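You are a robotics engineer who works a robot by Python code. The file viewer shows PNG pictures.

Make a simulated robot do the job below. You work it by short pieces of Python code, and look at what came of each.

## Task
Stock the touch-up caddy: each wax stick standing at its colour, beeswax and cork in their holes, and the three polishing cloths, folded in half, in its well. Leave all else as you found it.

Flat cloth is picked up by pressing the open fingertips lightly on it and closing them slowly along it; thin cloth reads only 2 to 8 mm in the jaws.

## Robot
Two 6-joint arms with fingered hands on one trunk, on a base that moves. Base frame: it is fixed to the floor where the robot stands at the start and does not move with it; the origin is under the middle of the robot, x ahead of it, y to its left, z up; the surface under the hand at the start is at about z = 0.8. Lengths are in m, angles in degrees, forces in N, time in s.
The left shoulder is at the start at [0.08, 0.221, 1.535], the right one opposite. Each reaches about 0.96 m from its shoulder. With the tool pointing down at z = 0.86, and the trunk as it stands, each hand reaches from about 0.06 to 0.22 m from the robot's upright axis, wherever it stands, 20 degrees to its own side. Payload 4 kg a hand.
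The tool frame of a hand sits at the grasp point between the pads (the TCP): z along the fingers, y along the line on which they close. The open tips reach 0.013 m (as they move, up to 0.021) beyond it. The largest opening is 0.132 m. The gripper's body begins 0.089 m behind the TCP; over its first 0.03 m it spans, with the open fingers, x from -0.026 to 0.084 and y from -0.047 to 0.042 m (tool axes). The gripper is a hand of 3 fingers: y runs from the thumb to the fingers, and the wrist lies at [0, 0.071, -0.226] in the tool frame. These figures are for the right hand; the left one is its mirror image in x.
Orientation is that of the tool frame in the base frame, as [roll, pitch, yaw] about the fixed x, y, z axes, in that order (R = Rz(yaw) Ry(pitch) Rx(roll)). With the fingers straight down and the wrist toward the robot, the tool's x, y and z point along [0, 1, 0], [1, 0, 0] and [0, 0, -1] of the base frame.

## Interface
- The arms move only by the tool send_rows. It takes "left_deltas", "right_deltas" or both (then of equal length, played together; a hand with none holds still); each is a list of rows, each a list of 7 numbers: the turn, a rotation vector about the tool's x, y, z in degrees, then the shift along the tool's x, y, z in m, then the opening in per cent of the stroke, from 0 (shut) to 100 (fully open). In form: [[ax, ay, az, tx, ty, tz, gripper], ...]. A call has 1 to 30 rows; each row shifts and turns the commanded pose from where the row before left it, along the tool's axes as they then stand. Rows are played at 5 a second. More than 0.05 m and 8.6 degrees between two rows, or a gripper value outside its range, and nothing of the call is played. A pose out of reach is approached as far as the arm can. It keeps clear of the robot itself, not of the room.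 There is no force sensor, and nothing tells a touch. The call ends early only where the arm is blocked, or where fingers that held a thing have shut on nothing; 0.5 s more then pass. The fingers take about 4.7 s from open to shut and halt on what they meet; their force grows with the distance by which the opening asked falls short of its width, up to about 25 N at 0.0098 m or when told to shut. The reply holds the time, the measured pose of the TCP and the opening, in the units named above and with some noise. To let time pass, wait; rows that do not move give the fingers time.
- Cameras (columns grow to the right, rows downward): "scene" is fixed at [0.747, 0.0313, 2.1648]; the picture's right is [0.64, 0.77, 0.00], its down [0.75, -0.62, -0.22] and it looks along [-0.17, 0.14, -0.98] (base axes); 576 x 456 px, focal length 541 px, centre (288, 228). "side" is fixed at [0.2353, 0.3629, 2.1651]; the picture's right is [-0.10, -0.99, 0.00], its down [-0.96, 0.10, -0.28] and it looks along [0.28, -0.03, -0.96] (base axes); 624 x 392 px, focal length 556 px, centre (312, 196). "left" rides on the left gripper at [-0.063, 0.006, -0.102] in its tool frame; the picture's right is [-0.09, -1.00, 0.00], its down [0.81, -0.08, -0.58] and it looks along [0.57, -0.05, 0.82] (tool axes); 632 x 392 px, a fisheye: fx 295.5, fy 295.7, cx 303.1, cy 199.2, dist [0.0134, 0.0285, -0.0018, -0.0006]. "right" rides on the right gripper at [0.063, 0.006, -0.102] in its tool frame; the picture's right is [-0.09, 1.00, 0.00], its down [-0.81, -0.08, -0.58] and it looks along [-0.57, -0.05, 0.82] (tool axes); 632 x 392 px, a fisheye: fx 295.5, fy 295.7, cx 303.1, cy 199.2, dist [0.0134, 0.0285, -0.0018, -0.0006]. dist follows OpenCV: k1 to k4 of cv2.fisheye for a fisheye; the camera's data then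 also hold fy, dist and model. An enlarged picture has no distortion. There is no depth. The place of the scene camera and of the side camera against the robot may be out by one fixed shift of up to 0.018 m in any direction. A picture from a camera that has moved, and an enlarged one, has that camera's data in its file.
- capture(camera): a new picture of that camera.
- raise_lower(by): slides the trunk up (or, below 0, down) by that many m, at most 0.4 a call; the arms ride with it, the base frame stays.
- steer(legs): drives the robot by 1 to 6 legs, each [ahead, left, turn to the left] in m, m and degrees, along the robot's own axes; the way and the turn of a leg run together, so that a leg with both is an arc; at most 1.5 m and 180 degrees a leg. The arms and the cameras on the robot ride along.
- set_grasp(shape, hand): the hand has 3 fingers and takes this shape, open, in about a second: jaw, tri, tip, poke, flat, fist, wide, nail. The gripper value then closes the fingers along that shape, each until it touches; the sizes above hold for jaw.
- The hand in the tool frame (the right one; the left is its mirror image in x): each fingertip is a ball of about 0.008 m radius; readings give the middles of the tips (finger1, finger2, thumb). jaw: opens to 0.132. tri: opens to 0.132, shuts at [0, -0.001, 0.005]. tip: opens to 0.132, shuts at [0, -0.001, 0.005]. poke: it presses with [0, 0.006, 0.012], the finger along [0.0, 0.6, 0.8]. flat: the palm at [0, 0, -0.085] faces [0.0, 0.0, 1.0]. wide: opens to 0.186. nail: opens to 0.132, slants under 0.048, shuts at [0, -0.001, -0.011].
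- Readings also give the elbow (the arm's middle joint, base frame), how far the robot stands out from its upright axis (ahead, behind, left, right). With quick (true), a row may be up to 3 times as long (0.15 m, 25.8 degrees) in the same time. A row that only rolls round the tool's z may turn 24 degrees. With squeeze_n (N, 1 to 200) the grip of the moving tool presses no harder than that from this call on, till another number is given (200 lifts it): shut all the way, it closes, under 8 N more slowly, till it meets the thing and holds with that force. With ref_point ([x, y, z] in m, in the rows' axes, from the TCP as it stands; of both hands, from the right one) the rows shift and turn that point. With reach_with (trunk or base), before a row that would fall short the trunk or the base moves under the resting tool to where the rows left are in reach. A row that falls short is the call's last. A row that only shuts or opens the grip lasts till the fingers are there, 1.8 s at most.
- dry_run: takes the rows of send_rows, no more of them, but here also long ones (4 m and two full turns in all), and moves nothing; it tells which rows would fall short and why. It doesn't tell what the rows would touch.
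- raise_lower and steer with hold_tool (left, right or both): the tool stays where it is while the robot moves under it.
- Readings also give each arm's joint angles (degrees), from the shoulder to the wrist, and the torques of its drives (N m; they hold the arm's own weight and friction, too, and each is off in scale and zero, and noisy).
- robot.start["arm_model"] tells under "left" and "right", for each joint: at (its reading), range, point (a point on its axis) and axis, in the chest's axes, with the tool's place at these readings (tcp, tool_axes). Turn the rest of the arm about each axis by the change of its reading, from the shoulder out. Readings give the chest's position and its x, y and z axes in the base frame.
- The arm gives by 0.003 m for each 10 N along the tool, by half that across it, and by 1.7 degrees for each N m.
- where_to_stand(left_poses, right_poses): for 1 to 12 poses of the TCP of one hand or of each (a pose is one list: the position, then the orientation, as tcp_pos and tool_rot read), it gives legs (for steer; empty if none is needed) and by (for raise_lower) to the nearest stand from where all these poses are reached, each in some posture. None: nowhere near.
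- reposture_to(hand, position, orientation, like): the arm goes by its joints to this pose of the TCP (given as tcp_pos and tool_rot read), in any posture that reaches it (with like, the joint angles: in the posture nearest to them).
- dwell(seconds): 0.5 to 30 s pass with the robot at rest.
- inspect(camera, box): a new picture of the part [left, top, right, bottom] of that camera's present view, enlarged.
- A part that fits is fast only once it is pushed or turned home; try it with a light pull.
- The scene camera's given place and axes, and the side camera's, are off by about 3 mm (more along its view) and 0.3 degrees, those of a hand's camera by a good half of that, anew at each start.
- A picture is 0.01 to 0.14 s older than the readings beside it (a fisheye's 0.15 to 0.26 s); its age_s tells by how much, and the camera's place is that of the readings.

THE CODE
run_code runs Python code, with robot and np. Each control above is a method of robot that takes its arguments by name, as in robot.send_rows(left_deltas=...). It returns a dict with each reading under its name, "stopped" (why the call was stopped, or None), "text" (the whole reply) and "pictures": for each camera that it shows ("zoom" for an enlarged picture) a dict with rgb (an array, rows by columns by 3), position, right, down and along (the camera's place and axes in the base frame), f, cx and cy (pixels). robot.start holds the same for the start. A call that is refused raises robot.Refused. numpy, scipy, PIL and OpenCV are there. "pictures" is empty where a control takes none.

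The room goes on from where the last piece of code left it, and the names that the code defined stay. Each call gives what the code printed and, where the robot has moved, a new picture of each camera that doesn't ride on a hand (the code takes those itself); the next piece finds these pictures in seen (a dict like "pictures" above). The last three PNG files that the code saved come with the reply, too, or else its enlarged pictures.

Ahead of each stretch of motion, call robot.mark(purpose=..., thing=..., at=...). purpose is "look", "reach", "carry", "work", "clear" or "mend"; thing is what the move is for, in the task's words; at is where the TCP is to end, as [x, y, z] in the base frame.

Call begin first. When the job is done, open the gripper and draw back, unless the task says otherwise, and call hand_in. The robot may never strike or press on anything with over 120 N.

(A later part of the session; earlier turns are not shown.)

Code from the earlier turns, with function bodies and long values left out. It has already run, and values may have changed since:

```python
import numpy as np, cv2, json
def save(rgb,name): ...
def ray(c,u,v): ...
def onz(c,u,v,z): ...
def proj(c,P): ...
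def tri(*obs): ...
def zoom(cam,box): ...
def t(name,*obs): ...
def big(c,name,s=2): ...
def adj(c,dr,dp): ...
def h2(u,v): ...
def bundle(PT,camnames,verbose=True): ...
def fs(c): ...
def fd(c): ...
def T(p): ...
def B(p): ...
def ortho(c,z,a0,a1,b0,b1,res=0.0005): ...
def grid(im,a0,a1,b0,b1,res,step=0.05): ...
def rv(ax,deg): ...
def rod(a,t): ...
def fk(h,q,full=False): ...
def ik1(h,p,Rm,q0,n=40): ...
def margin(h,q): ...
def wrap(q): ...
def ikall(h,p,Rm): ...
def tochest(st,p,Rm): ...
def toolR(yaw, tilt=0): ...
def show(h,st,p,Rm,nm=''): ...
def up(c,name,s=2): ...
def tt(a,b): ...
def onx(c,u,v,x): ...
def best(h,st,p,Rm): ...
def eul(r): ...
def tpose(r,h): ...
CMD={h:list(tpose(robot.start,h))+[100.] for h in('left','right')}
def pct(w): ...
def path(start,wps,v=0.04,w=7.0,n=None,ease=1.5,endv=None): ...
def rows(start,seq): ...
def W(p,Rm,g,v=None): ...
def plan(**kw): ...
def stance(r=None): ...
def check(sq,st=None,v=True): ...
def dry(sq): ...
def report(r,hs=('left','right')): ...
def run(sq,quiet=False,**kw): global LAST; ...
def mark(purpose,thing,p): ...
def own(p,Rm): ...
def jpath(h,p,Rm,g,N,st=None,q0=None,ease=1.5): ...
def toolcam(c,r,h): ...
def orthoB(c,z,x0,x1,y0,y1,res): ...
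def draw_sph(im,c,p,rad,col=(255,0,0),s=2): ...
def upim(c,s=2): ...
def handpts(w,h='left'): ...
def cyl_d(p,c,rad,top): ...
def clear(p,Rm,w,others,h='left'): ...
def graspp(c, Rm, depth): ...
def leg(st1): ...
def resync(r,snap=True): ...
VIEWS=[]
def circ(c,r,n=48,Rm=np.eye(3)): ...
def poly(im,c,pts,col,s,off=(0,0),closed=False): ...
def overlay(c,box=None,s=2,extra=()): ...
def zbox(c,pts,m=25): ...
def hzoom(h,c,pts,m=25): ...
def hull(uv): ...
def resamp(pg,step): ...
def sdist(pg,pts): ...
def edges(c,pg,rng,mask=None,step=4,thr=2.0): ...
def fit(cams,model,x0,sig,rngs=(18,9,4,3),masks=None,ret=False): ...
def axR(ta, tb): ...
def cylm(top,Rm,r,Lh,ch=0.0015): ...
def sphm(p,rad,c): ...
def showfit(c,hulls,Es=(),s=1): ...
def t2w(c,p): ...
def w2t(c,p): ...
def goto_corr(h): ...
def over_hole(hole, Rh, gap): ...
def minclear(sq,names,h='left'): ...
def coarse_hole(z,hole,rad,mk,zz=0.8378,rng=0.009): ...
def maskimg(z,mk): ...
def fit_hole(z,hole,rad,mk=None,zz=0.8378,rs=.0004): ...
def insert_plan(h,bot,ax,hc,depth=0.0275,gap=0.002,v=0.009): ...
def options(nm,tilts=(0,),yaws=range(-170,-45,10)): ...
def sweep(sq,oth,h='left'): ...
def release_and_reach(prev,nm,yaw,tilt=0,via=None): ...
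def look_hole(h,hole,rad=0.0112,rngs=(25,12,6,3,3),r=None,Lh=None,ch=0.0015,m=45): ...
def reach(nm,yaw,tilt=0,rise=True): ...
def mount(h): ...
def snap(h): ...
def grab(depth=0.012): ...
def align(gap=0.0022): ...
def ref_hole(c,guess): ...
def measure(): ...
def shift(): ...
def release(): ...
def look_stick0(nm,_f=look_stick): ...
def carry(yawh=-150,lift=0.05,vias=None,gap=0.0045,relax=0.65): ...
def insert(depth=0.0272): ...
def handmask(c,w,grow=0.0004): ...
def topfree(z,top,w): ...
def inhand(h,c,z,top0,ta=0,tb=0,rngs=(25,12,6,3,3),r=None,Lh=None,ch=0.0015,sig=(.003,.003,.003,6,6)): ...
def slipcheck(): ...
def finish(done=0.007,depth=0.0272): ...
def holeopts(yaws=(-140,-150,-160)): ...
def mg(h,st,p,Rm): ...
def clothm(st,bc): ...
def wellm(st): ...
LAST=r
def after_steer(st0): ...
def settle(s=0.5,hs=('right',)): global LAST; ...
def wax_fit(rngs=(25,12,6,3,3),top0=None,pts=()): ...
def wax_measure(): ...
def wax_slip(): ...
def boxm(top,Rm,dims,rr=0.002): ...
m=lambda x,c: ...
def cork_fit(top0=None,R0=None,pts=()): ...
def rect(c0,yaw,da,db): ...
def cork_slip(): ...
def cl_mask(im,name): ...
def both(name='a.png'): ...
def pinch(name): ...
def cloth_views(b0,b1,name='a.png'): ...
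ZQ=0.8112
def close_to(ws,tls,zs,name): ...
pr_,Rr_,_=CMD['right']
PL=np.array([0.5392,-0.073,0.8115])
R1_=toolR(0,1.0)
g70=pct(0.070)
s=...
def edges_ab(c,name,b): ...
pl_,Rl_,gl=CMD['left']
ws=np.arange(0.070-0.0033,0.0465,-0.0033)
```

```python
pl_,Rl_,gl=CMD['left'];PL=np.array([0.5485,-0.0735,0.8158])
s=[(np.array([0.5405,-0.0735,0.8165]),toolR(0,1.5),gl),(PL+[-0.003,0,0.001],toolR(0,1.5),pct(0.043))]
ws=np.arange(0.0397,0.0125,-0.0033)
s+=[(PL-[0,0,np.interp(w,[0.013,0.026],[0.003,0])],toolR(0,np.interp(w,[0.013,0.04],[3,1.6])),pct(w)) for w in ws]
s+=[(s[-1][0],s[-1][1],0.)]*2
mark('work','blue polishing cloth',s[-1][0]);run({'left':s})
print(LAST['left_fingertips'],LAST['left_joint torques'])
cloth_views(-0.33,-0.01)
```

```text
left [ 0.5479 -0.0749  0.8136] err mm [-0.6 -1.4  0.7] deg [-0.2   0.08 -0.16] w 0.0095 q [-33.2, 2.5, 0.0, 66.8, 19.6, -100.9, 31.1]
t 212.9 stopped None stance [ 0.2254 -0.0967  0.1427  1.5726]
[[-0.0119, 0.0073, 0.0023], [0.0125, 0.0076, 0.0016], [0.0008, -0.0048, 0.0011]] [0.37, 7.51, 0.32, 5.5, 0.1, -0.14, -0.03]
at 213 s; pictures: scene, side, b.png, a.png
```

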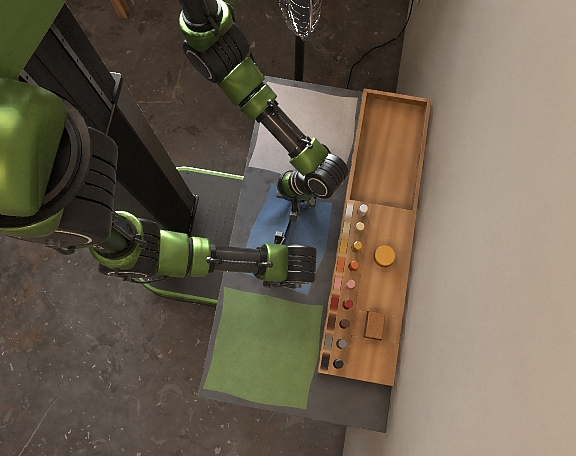

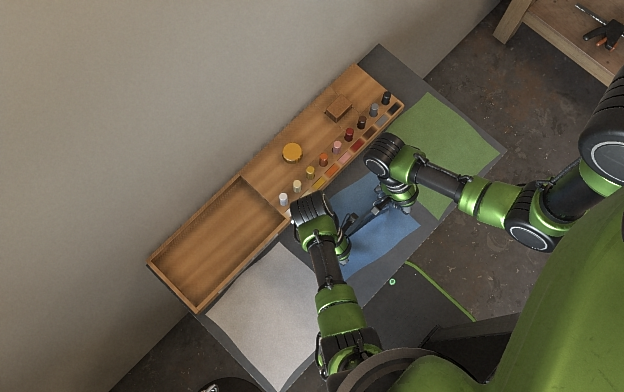

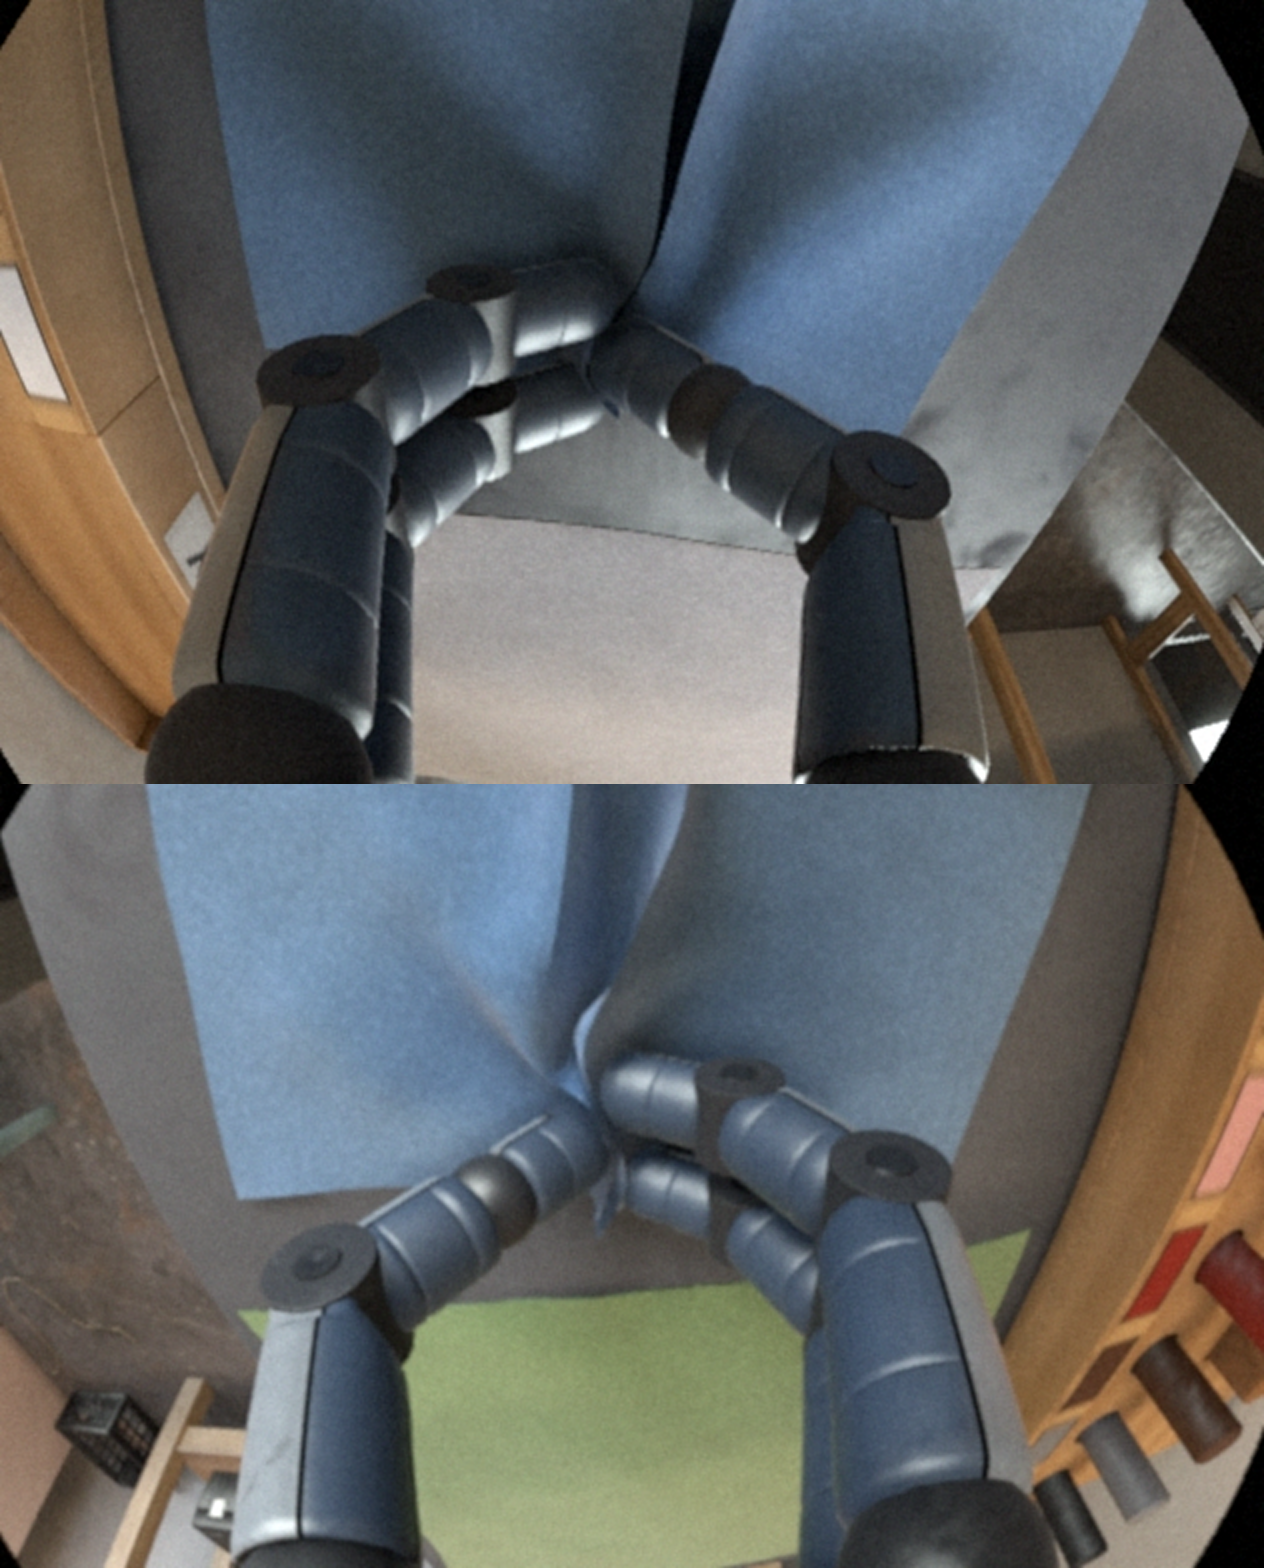

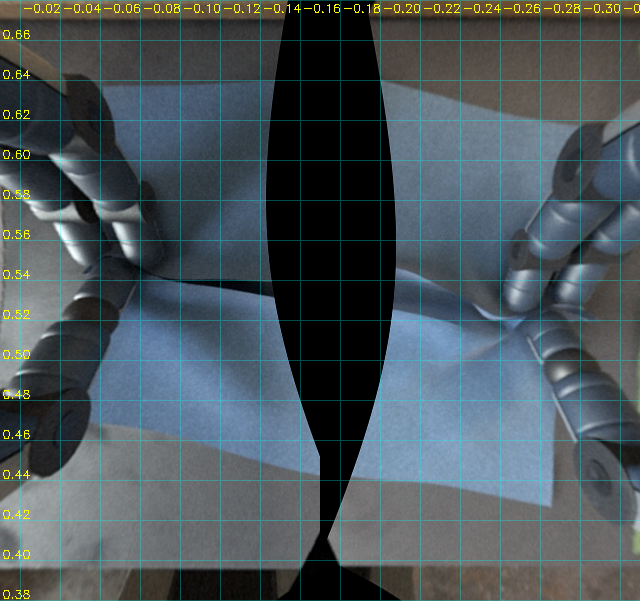

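```python
def pair(a,bc,z,tl,sp,g=0.,v=None,dzl=0.,dal=0.):
    return W([a+dal,bc+sp/2,z+dzl],toolR(0,tl),g,v),W([a,bc-sp/2,z],toolR(0,tl),g,v)
def plan2(ps,**o): return plan(left=[p[0] for p in ps],right=[p[1] for p in ps],**o)
def dryok(sq):
    txt=robot.dry_run(**{h+'_deltas':rows(CMD[h],s[:30]) for h,s in sq.items()})['text'];ok='every row is in reach' in txt
    if not ok: print(txt)
    return ok
SP=0.202;bc=(CMD['left'][0][1]+CMD['right'][0][1])/2
sq=plan2([pair(0.530,bc,0.85,13,SP,v=0.012,dal=0.014),pair(0.536,bc,0.90,25,SP,v=0.018),pair(0.54,bc+0.01,0.955,35,SP,v=0.022)])
check(sq);assert dryok(sq)
mark('carry','blue polishing cloth',[0.54,bc+0.01,0.955]);run(sq);settle(0.5,('left','right'))
both('a.png');zs=zoom('scene',[215,150,365,310]);zd=zoom('side',[270,150,450,320]);save(zs['rgb'],'b.png');save(zd['rgb'],'c.png')
```

```text
left 11 margins [14, 15, 15, 15, 16, 17, 19, 19, 20, 20, 20] end [-48. -20. 112.   4. -95.  48.]
right 11 margins [9, 10, 11, 12, 13, 15, 17, 19, 21, 22, 23] end [-18. -32. 119.   2. -92.  18.]
left [ 0.5391 -0.0645  0.9549] err mm [-0.9 -1.5 -0.1] deg [ 0.1   0.1  -0.06] w 0.0071 q [-49.0, -20.4, 0.0, 112.1, 3.8, -95.1, 49.0]
right [ 0.5395 -0.2641  0.9549] err mm [-0.5  0.9 -0.1] deg [-0.2   0.   -0.06] w 0.0075 q [-19.0, -32.2, 0.0, 119.4, 1.4, -92.0, 19.1]
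t 217.2 stopped None stance [ 0.2254 -0.0967  0.1427  1.5725]
left [ 0.5392 -0.0647  0.9548] err mm [-0.8 -1.7 -0.2] deg [ 0.1   0.1  -0.06] w 0.0071 q [-49.0, -20.3, 0.0, 112.1, 3.8, -95.1, 49.0]
right [ 0.5398 -0.2642  0.9545] err mm [-0.2  0.8 -0.5] deg [-0.2   0.1  -0.06] w 0.0075 q [-18.9, -32.2, 0.0, 119.3, 1.4, -92.0, 19.0]
t 217.8 stopped None stance [ 0.2254 -0.0967  0.1427  1.5725]
at 219 s; pictures: scene, side, a.png, b.png, c.png
```

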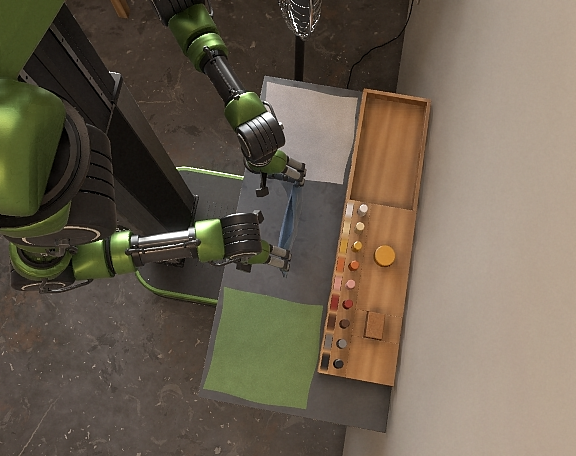

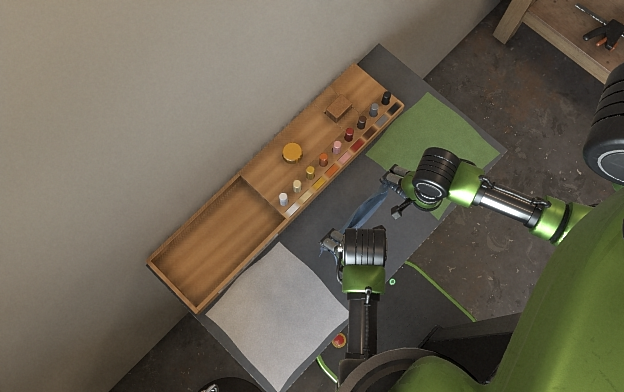

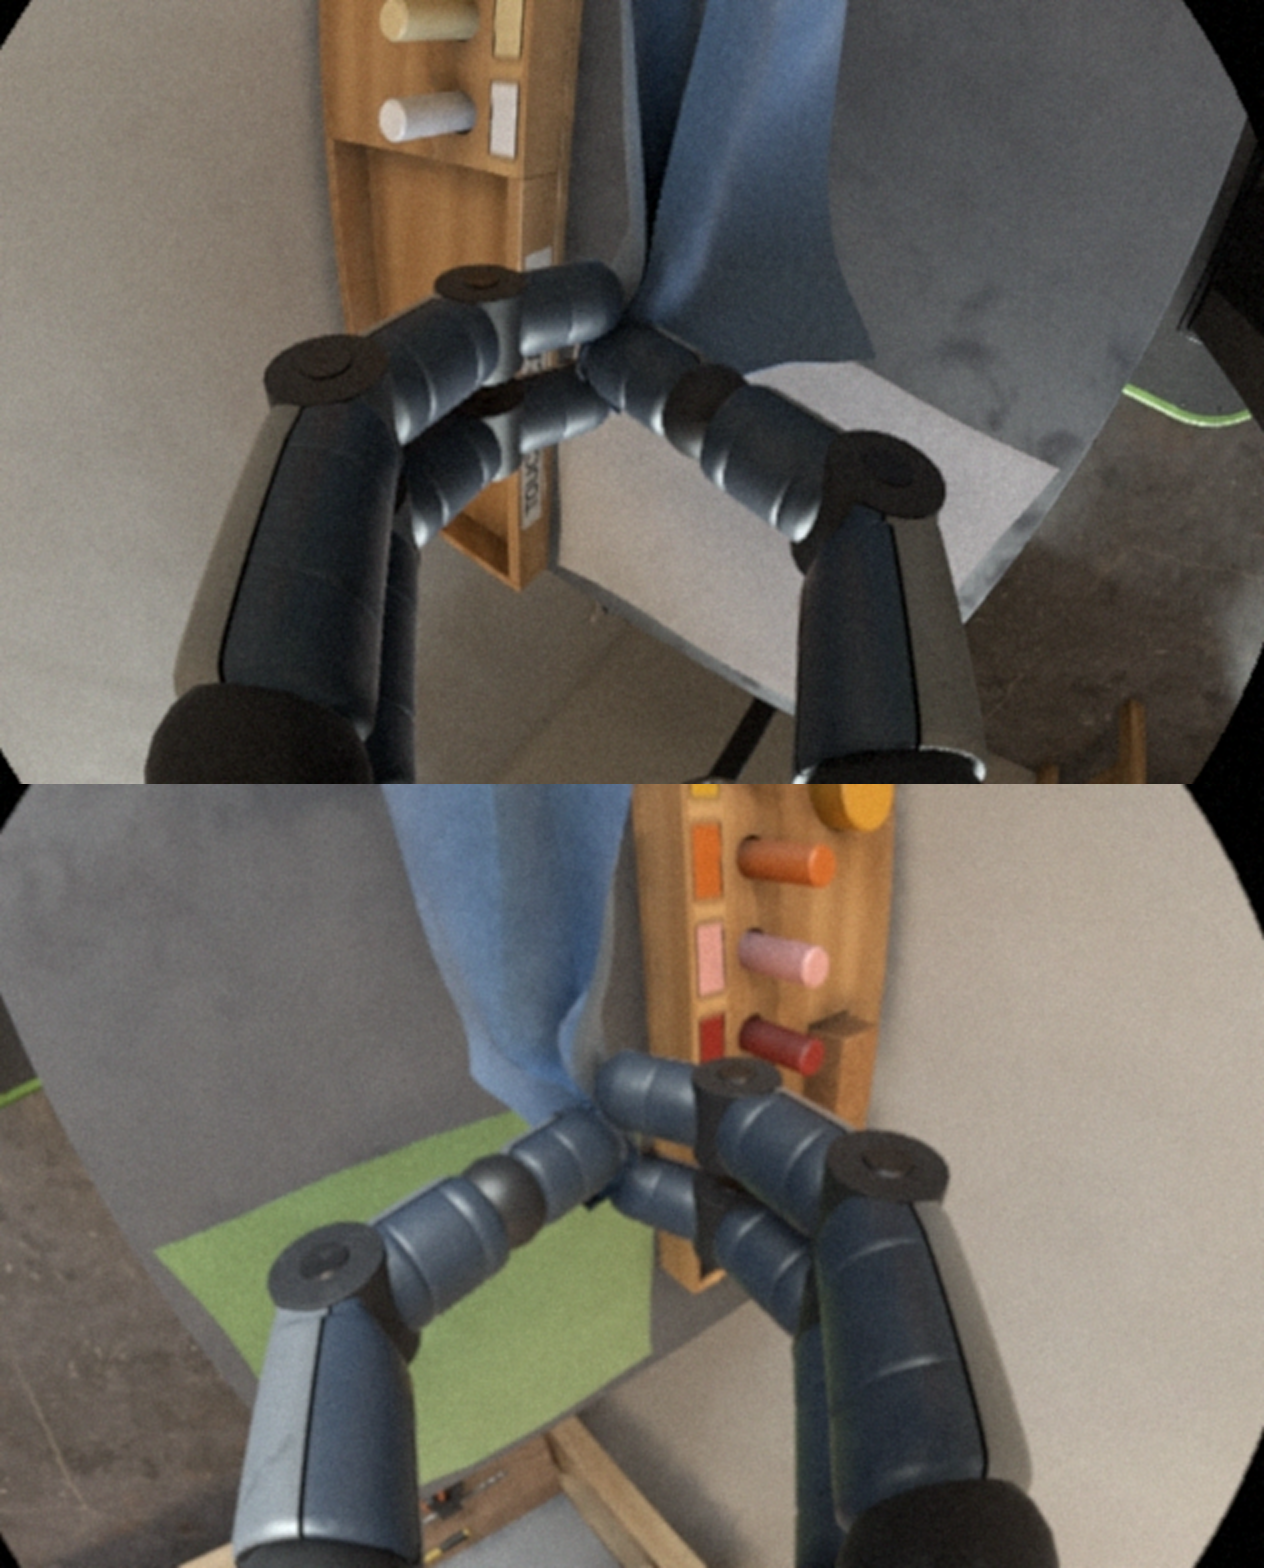

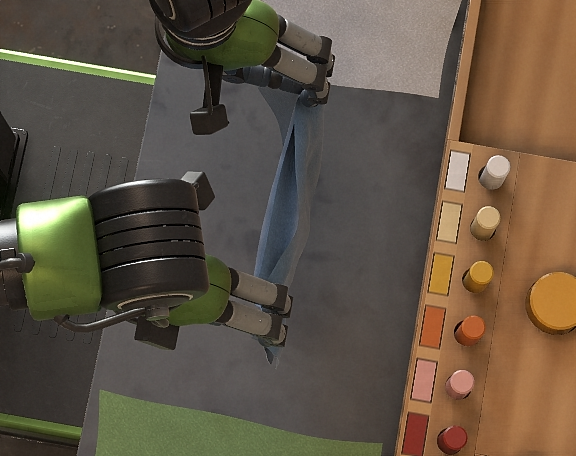

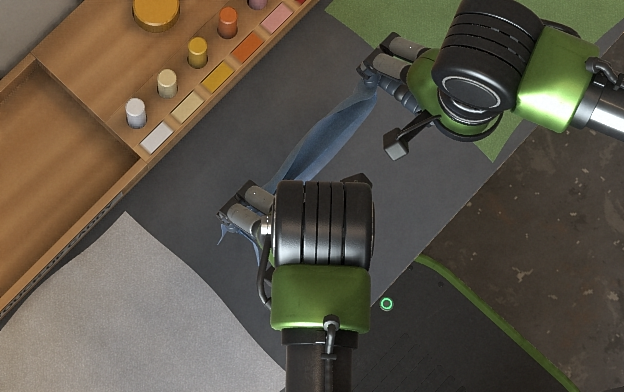

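```python
cl,cr=VIEWS[-2],VIEWS[-1]
def ona(c,u,v,a):
    o,d=ray(c,u,v);o=T(o);d=T(d);return o+d*(a-o[0])/d[0]
for a in(0.535,0.545): print(a,[ona(cl,*h2(*uv),a) for uv in[(875,357),(828,200),(847,5),(625,5),(705,5)]],[ona(cr,*h2(u,v-784),a) for u,v in[(470,1070),(385,790),(630,790)]])
z1=zoom('left',[250,0,470,220]);z2=zoom('right',[165,0,385,220]);save(np.hstack([z1['rgb'],z2['rgb']]),'a.png')
z3=zoom('scene',[255,165,335,285]);big(z3,'b.png');z4=zoom('side',[310,170,410,265]);big(z4,'c.png')
```

```text
0.535 [array([0.535 , 0.2687, 0.1869]), array([ 0.535 , -0.0769,  0.8119]), array([ 0.535 , -0.1485,  0.8434]), array([ 0.535 , -0.1318,  0.9667]), array([ 0.535 , -0.1346,  0.9417])] [array([ 0.535 , -0.2644,  0.8959]), array([ 0.535 , -0.1854,  0.8684]), array([ 0.535 , -0.1991,  0.9772])]
0.545 [array([0.545 , 0.3476, 0.0165]), array([ 0.545 , -0.0669,  0.766 ]), array([ 0.545 , -0.1527,  0.8038]), array([ 0.545 , -0.1327,  0.9517]), array([ 0.545 , -0.136 ,  0.9217])] [array([ 0.545 , -0.2772,  0.8662]), array([ 0.545, -0.182,  0.833]), array([ 0.545 , -0.1984,  0.9641])]
at 223 s; pictures: a.png, b.png, c.png
```

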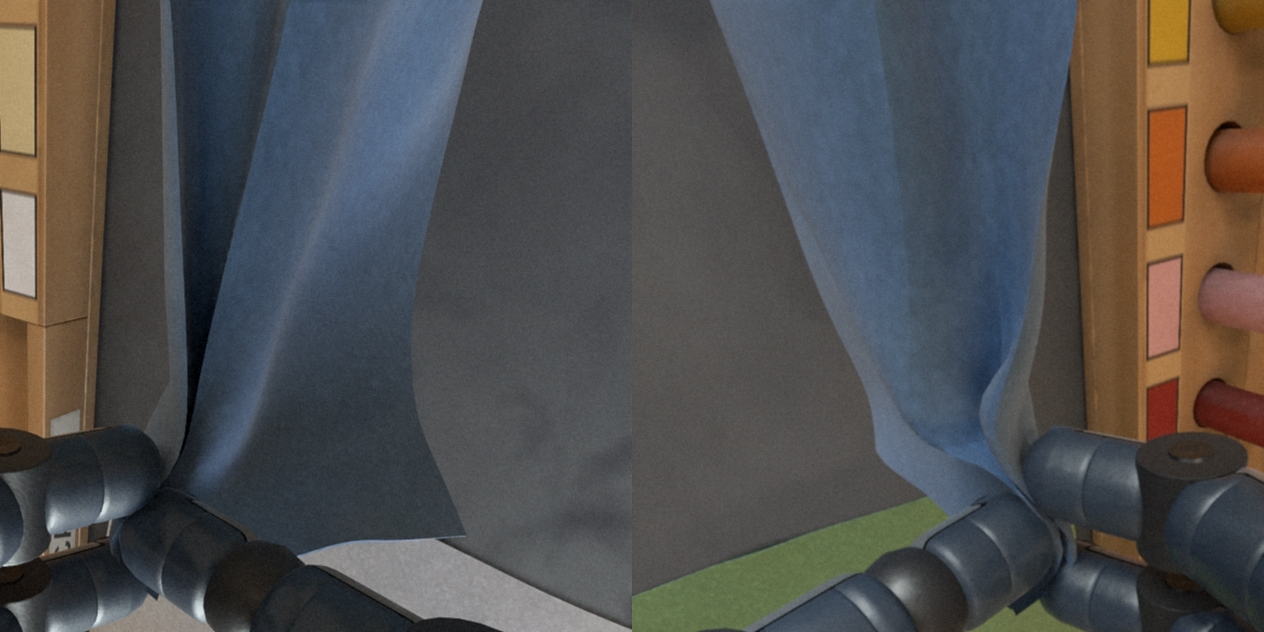

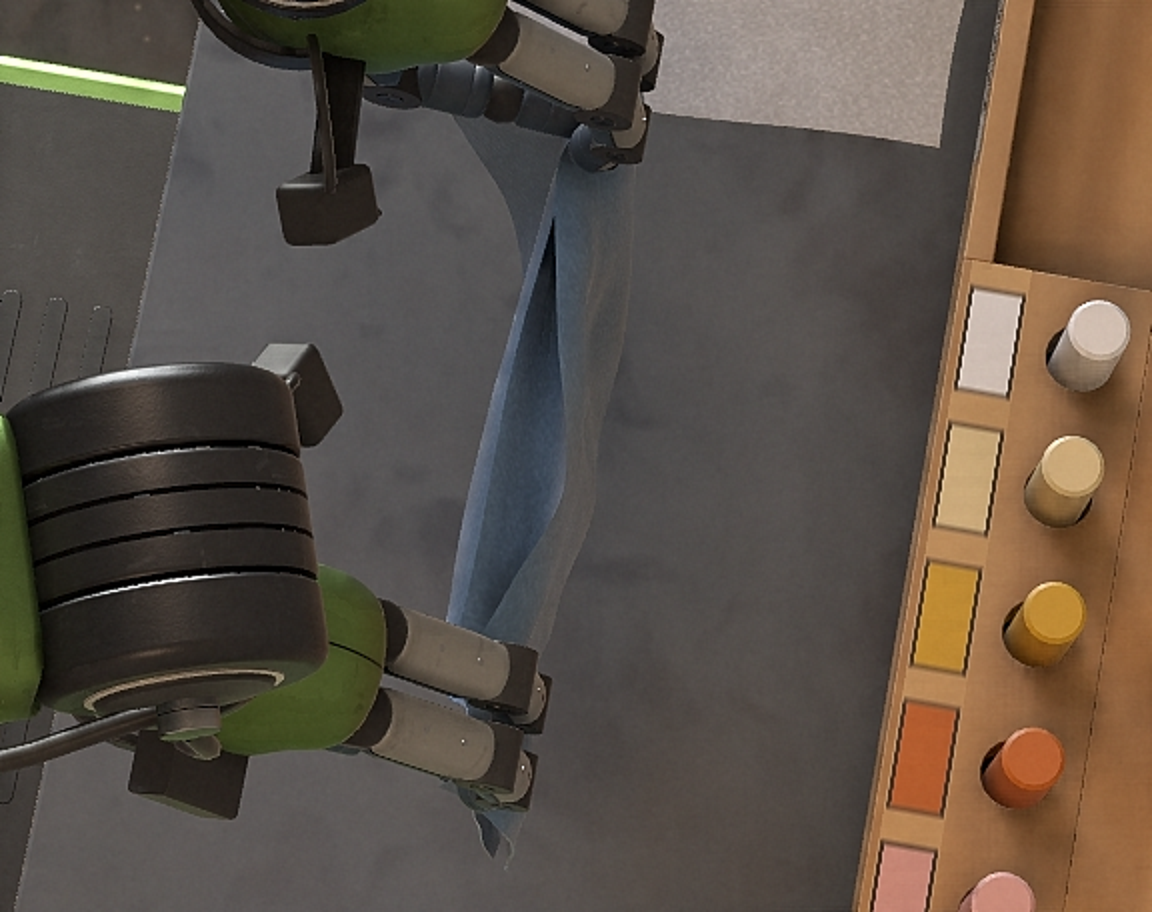

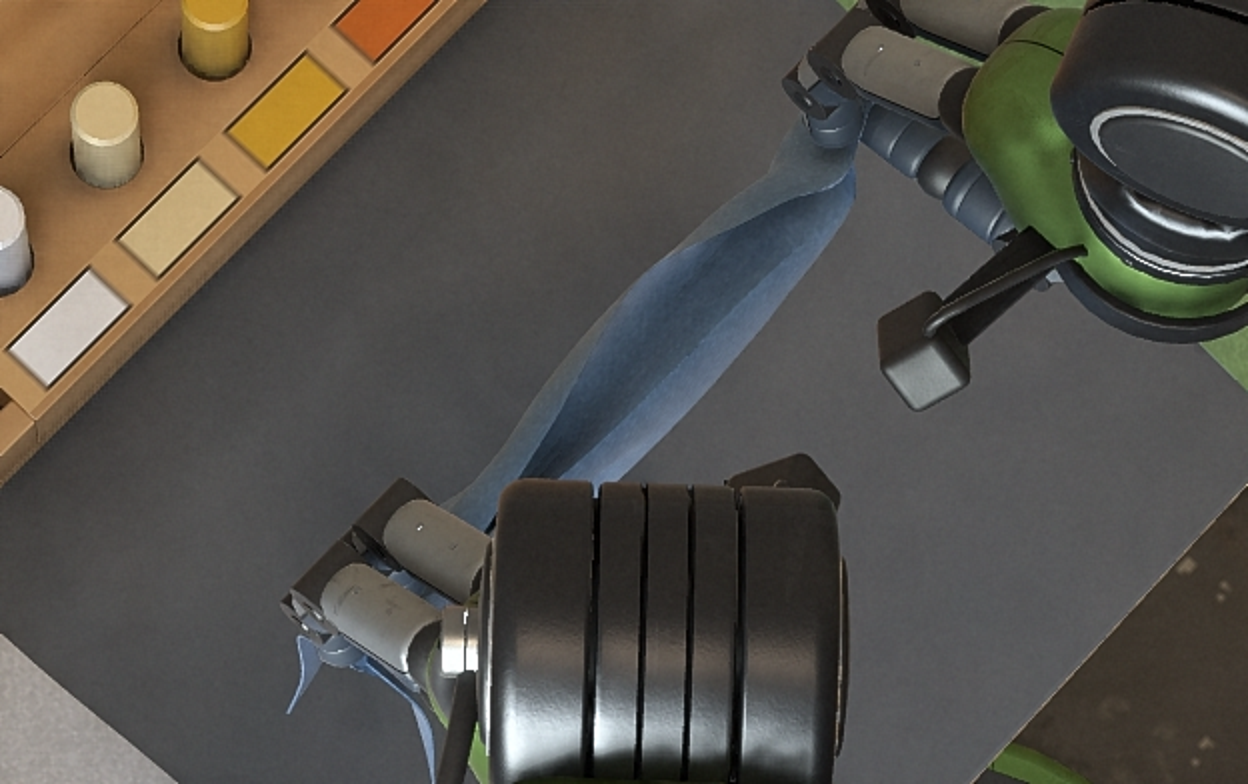

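```python
BWC=0.0945
def wallclear(p,Rm,w,h):
    hp=handpts(w,h);q=hp[:,:3]@Rm.T+p
    da=np.maximum(np.maximum(0.667-q[:,0],q[:,0]-0.678),0);dz=np.maximum(q[:,2]-0.8385,0)
    return round((np.hypot(da,dz)-hp[:,3]).min()*1000),round((0.854-q[:,0]-hp[:,3]).min()*1000)
for tl in(5,12,20,28):print(tl,[(zz,wallclear(np.array([0.712,0,zz]),toolR(0,tl),0.0,'right')[0],wallclear(np.array([0.712,0,zz]),toolR(0,tl),0.02,'right')[0]) for zz in(0.835,0.84,0.845,0.85,0.855)])
sq=plan2([pair(0.555,-0.02,0.962,35,SP,v=0.035),pair(0.62,0.075,0.968,35,SP,v=0.035),pair(0.72,BWC,0.966,35,SP,v=0.03),pair(0.80,BWC,0.955,35,SP,v=0.022,dzl=-0.003),pair(0.817,BWC,0.935,35,SP,v=0.012,dzl=-0.006),pair(0.817,BWC,0.920,35,SP,v=0.008,dzl=-0.008)])
check(sq);print([wallclear(p,Rm,0,'right')[1] for p,Rm,g in sq['right']]);assert dryok(sq)
mark('carry','blue polishing cloth',[0.712,BWC,0.846]);run(sq,quiet=True);settle(0.5,('left','right'))
def wellviews():
    both('a.png');zs=zoom('scene',[325,75,445,225]);zd=zoom('side',[135,165,305,325]);big(zs,'b.png');big(zd,'c.png');return zs,zd
wellviews();
```

```text
5 [(0.835, 0, -4), (0.84, 4, -1), (0.845, 8, 3), (0.85, 12, 7), (0.855, 16, 10)]
12 [(0.835, -4, -7), (0.84, 0, -3), (0.845, 5, 0), (0.85, 9, 4), (0.855, 14, 8)]
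20 [(0.835, -9, -10), (0.84, -4, -8), (0.845, 1, -3), (0.85, 5, 1), (0.855, 10, 6)]
28 [(0.835, -11, -10), (0.84, -8, -10), (0.845, -4, -7), (0.85, 1, -3), (0.855, 6, 2)]
left 21 margins [20, 21, 21, 21, 21, 20, 18, 17, 15, 15, 14, 15, 15, 16, 18, 19, 21, 23, 25, 26, 27] end [  9.  12.  72.  -1. -88.  -9.]
right 21 margins [23, 22, 20, 19, 18, 17, 16, 16, 16, 17, 18, 19, 20, 22, 24, 26, 28, 31, 33, 35, 35] end [-35.  30.  46.   3. -80.  35.]
[285, 283, 280, 276, 270, 260, 241, 218, 194, 166, 135, 108, 83, 59, 39, 25, 14, 8, 8, 8, 8]
left [0.8172 0.1935 0.9117] err mm [ 0.2 -2.  -0.3] deg [ 0.    0.1  -0.16] w 0.0071 q [9.0, 10.9, 0.0, 73.3, -0.8, -89.0, -9.2]
right [ 0.8161 -0.0063  0.9176] err mm [-0.9  0.2 -2.4] deg [-0.3  -0.    0.04] w 0.0075 q [-35.5, 28.8, 0.0, 47.6, 2.7, -80.5, 35.1]
t 231.3 stopped None stance [ 0.2254 -0.0967  0.1427  1.5725]
at 233 s; pictures: scene, side, a.png, b.png, c.png
```

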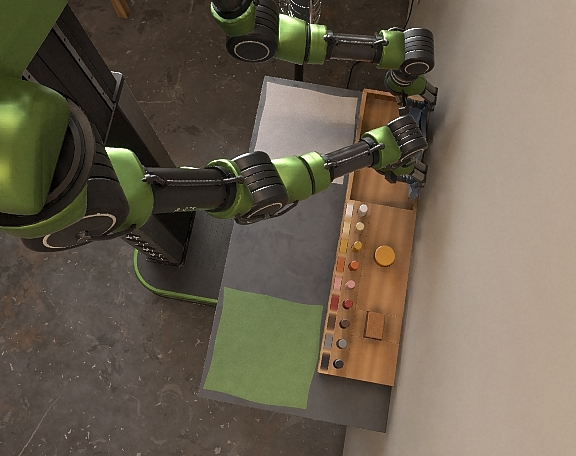

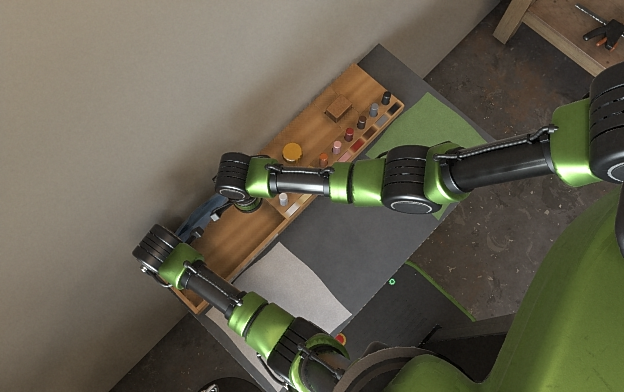

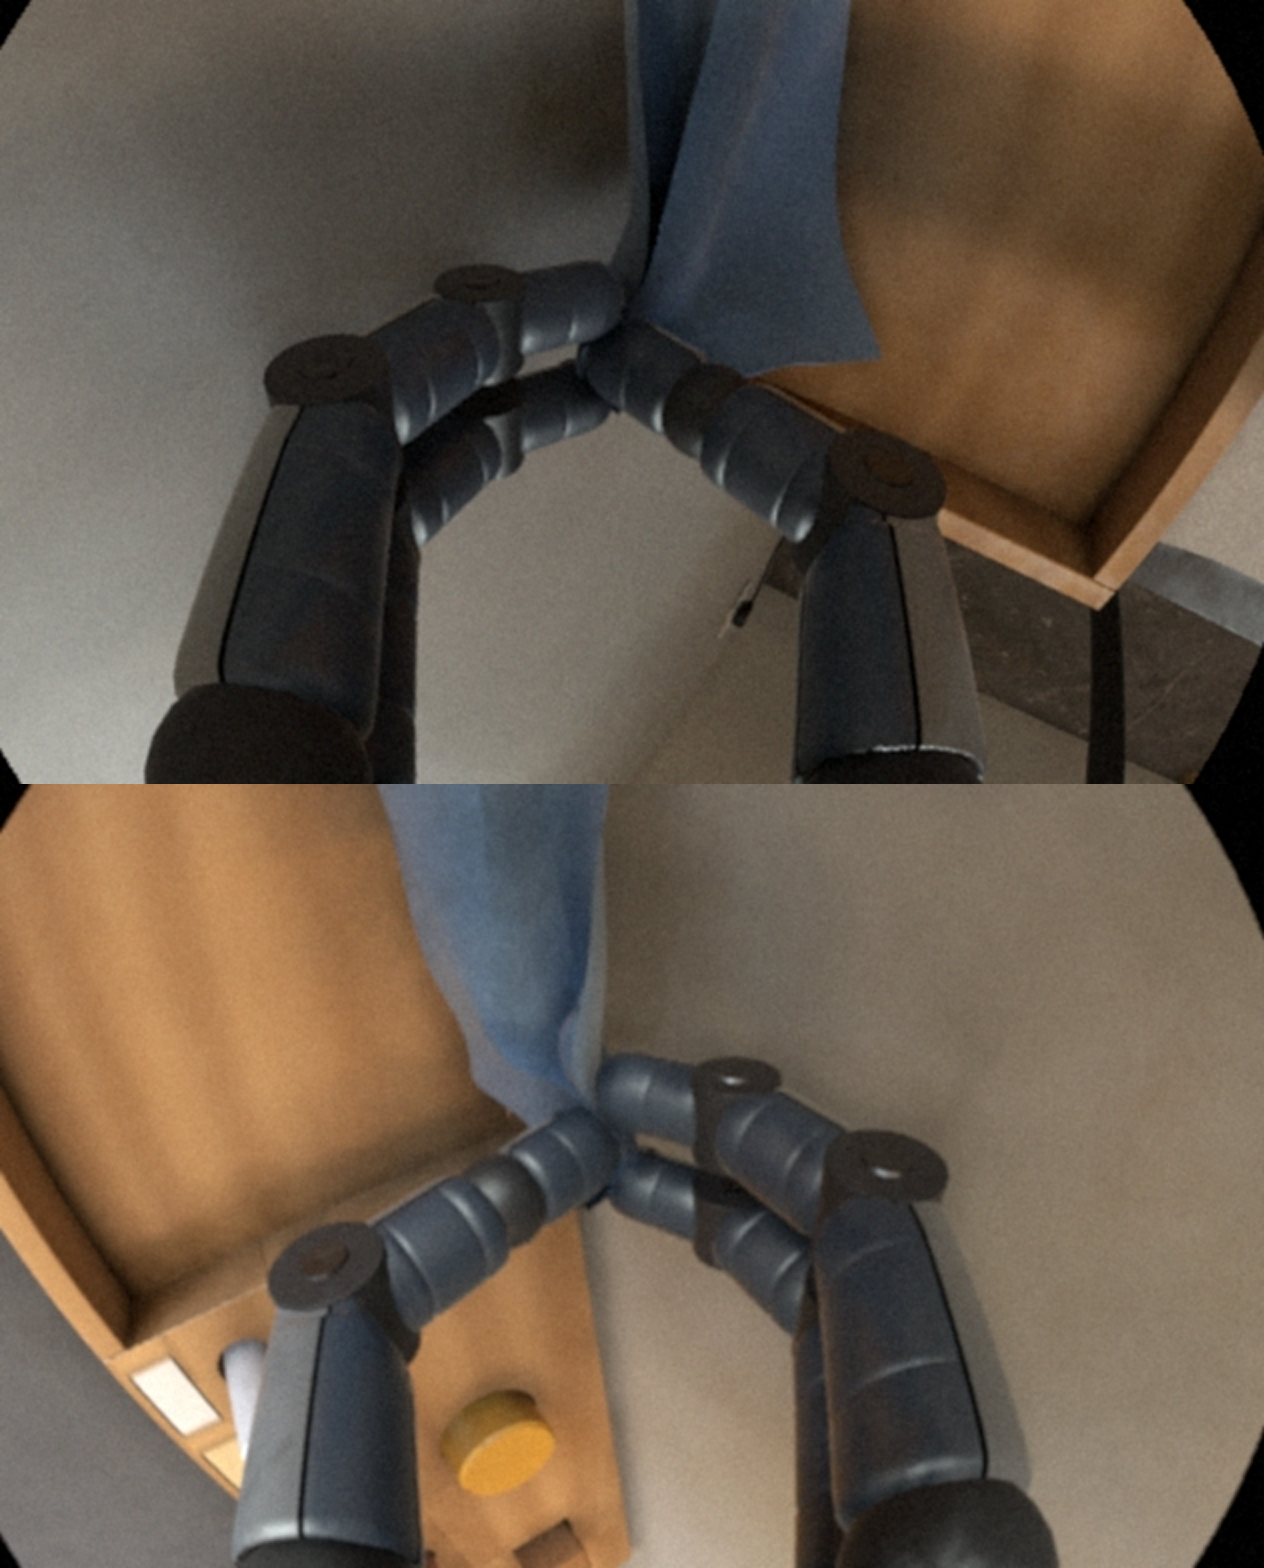

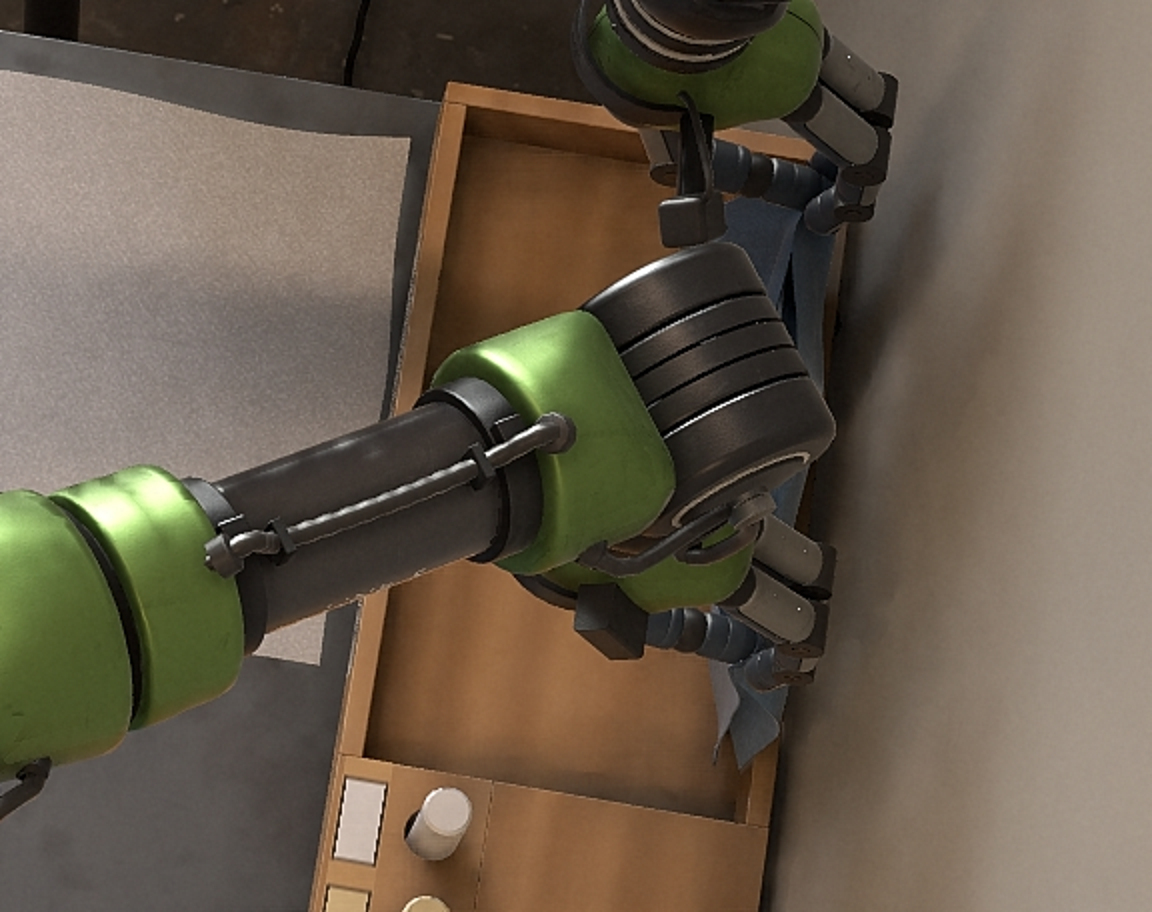

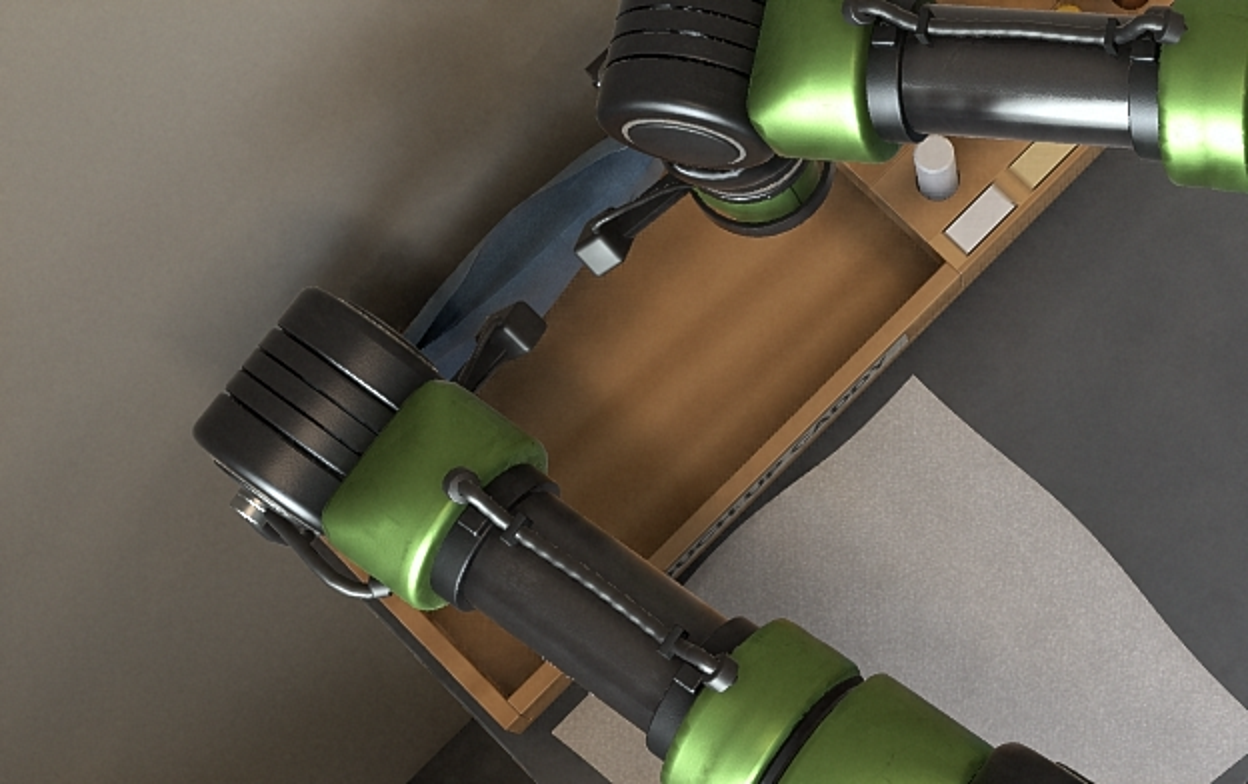

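```python
zs,zd=wellviews()
```

```text
at 237 s; pictures: a.png, b.png, c.png
```

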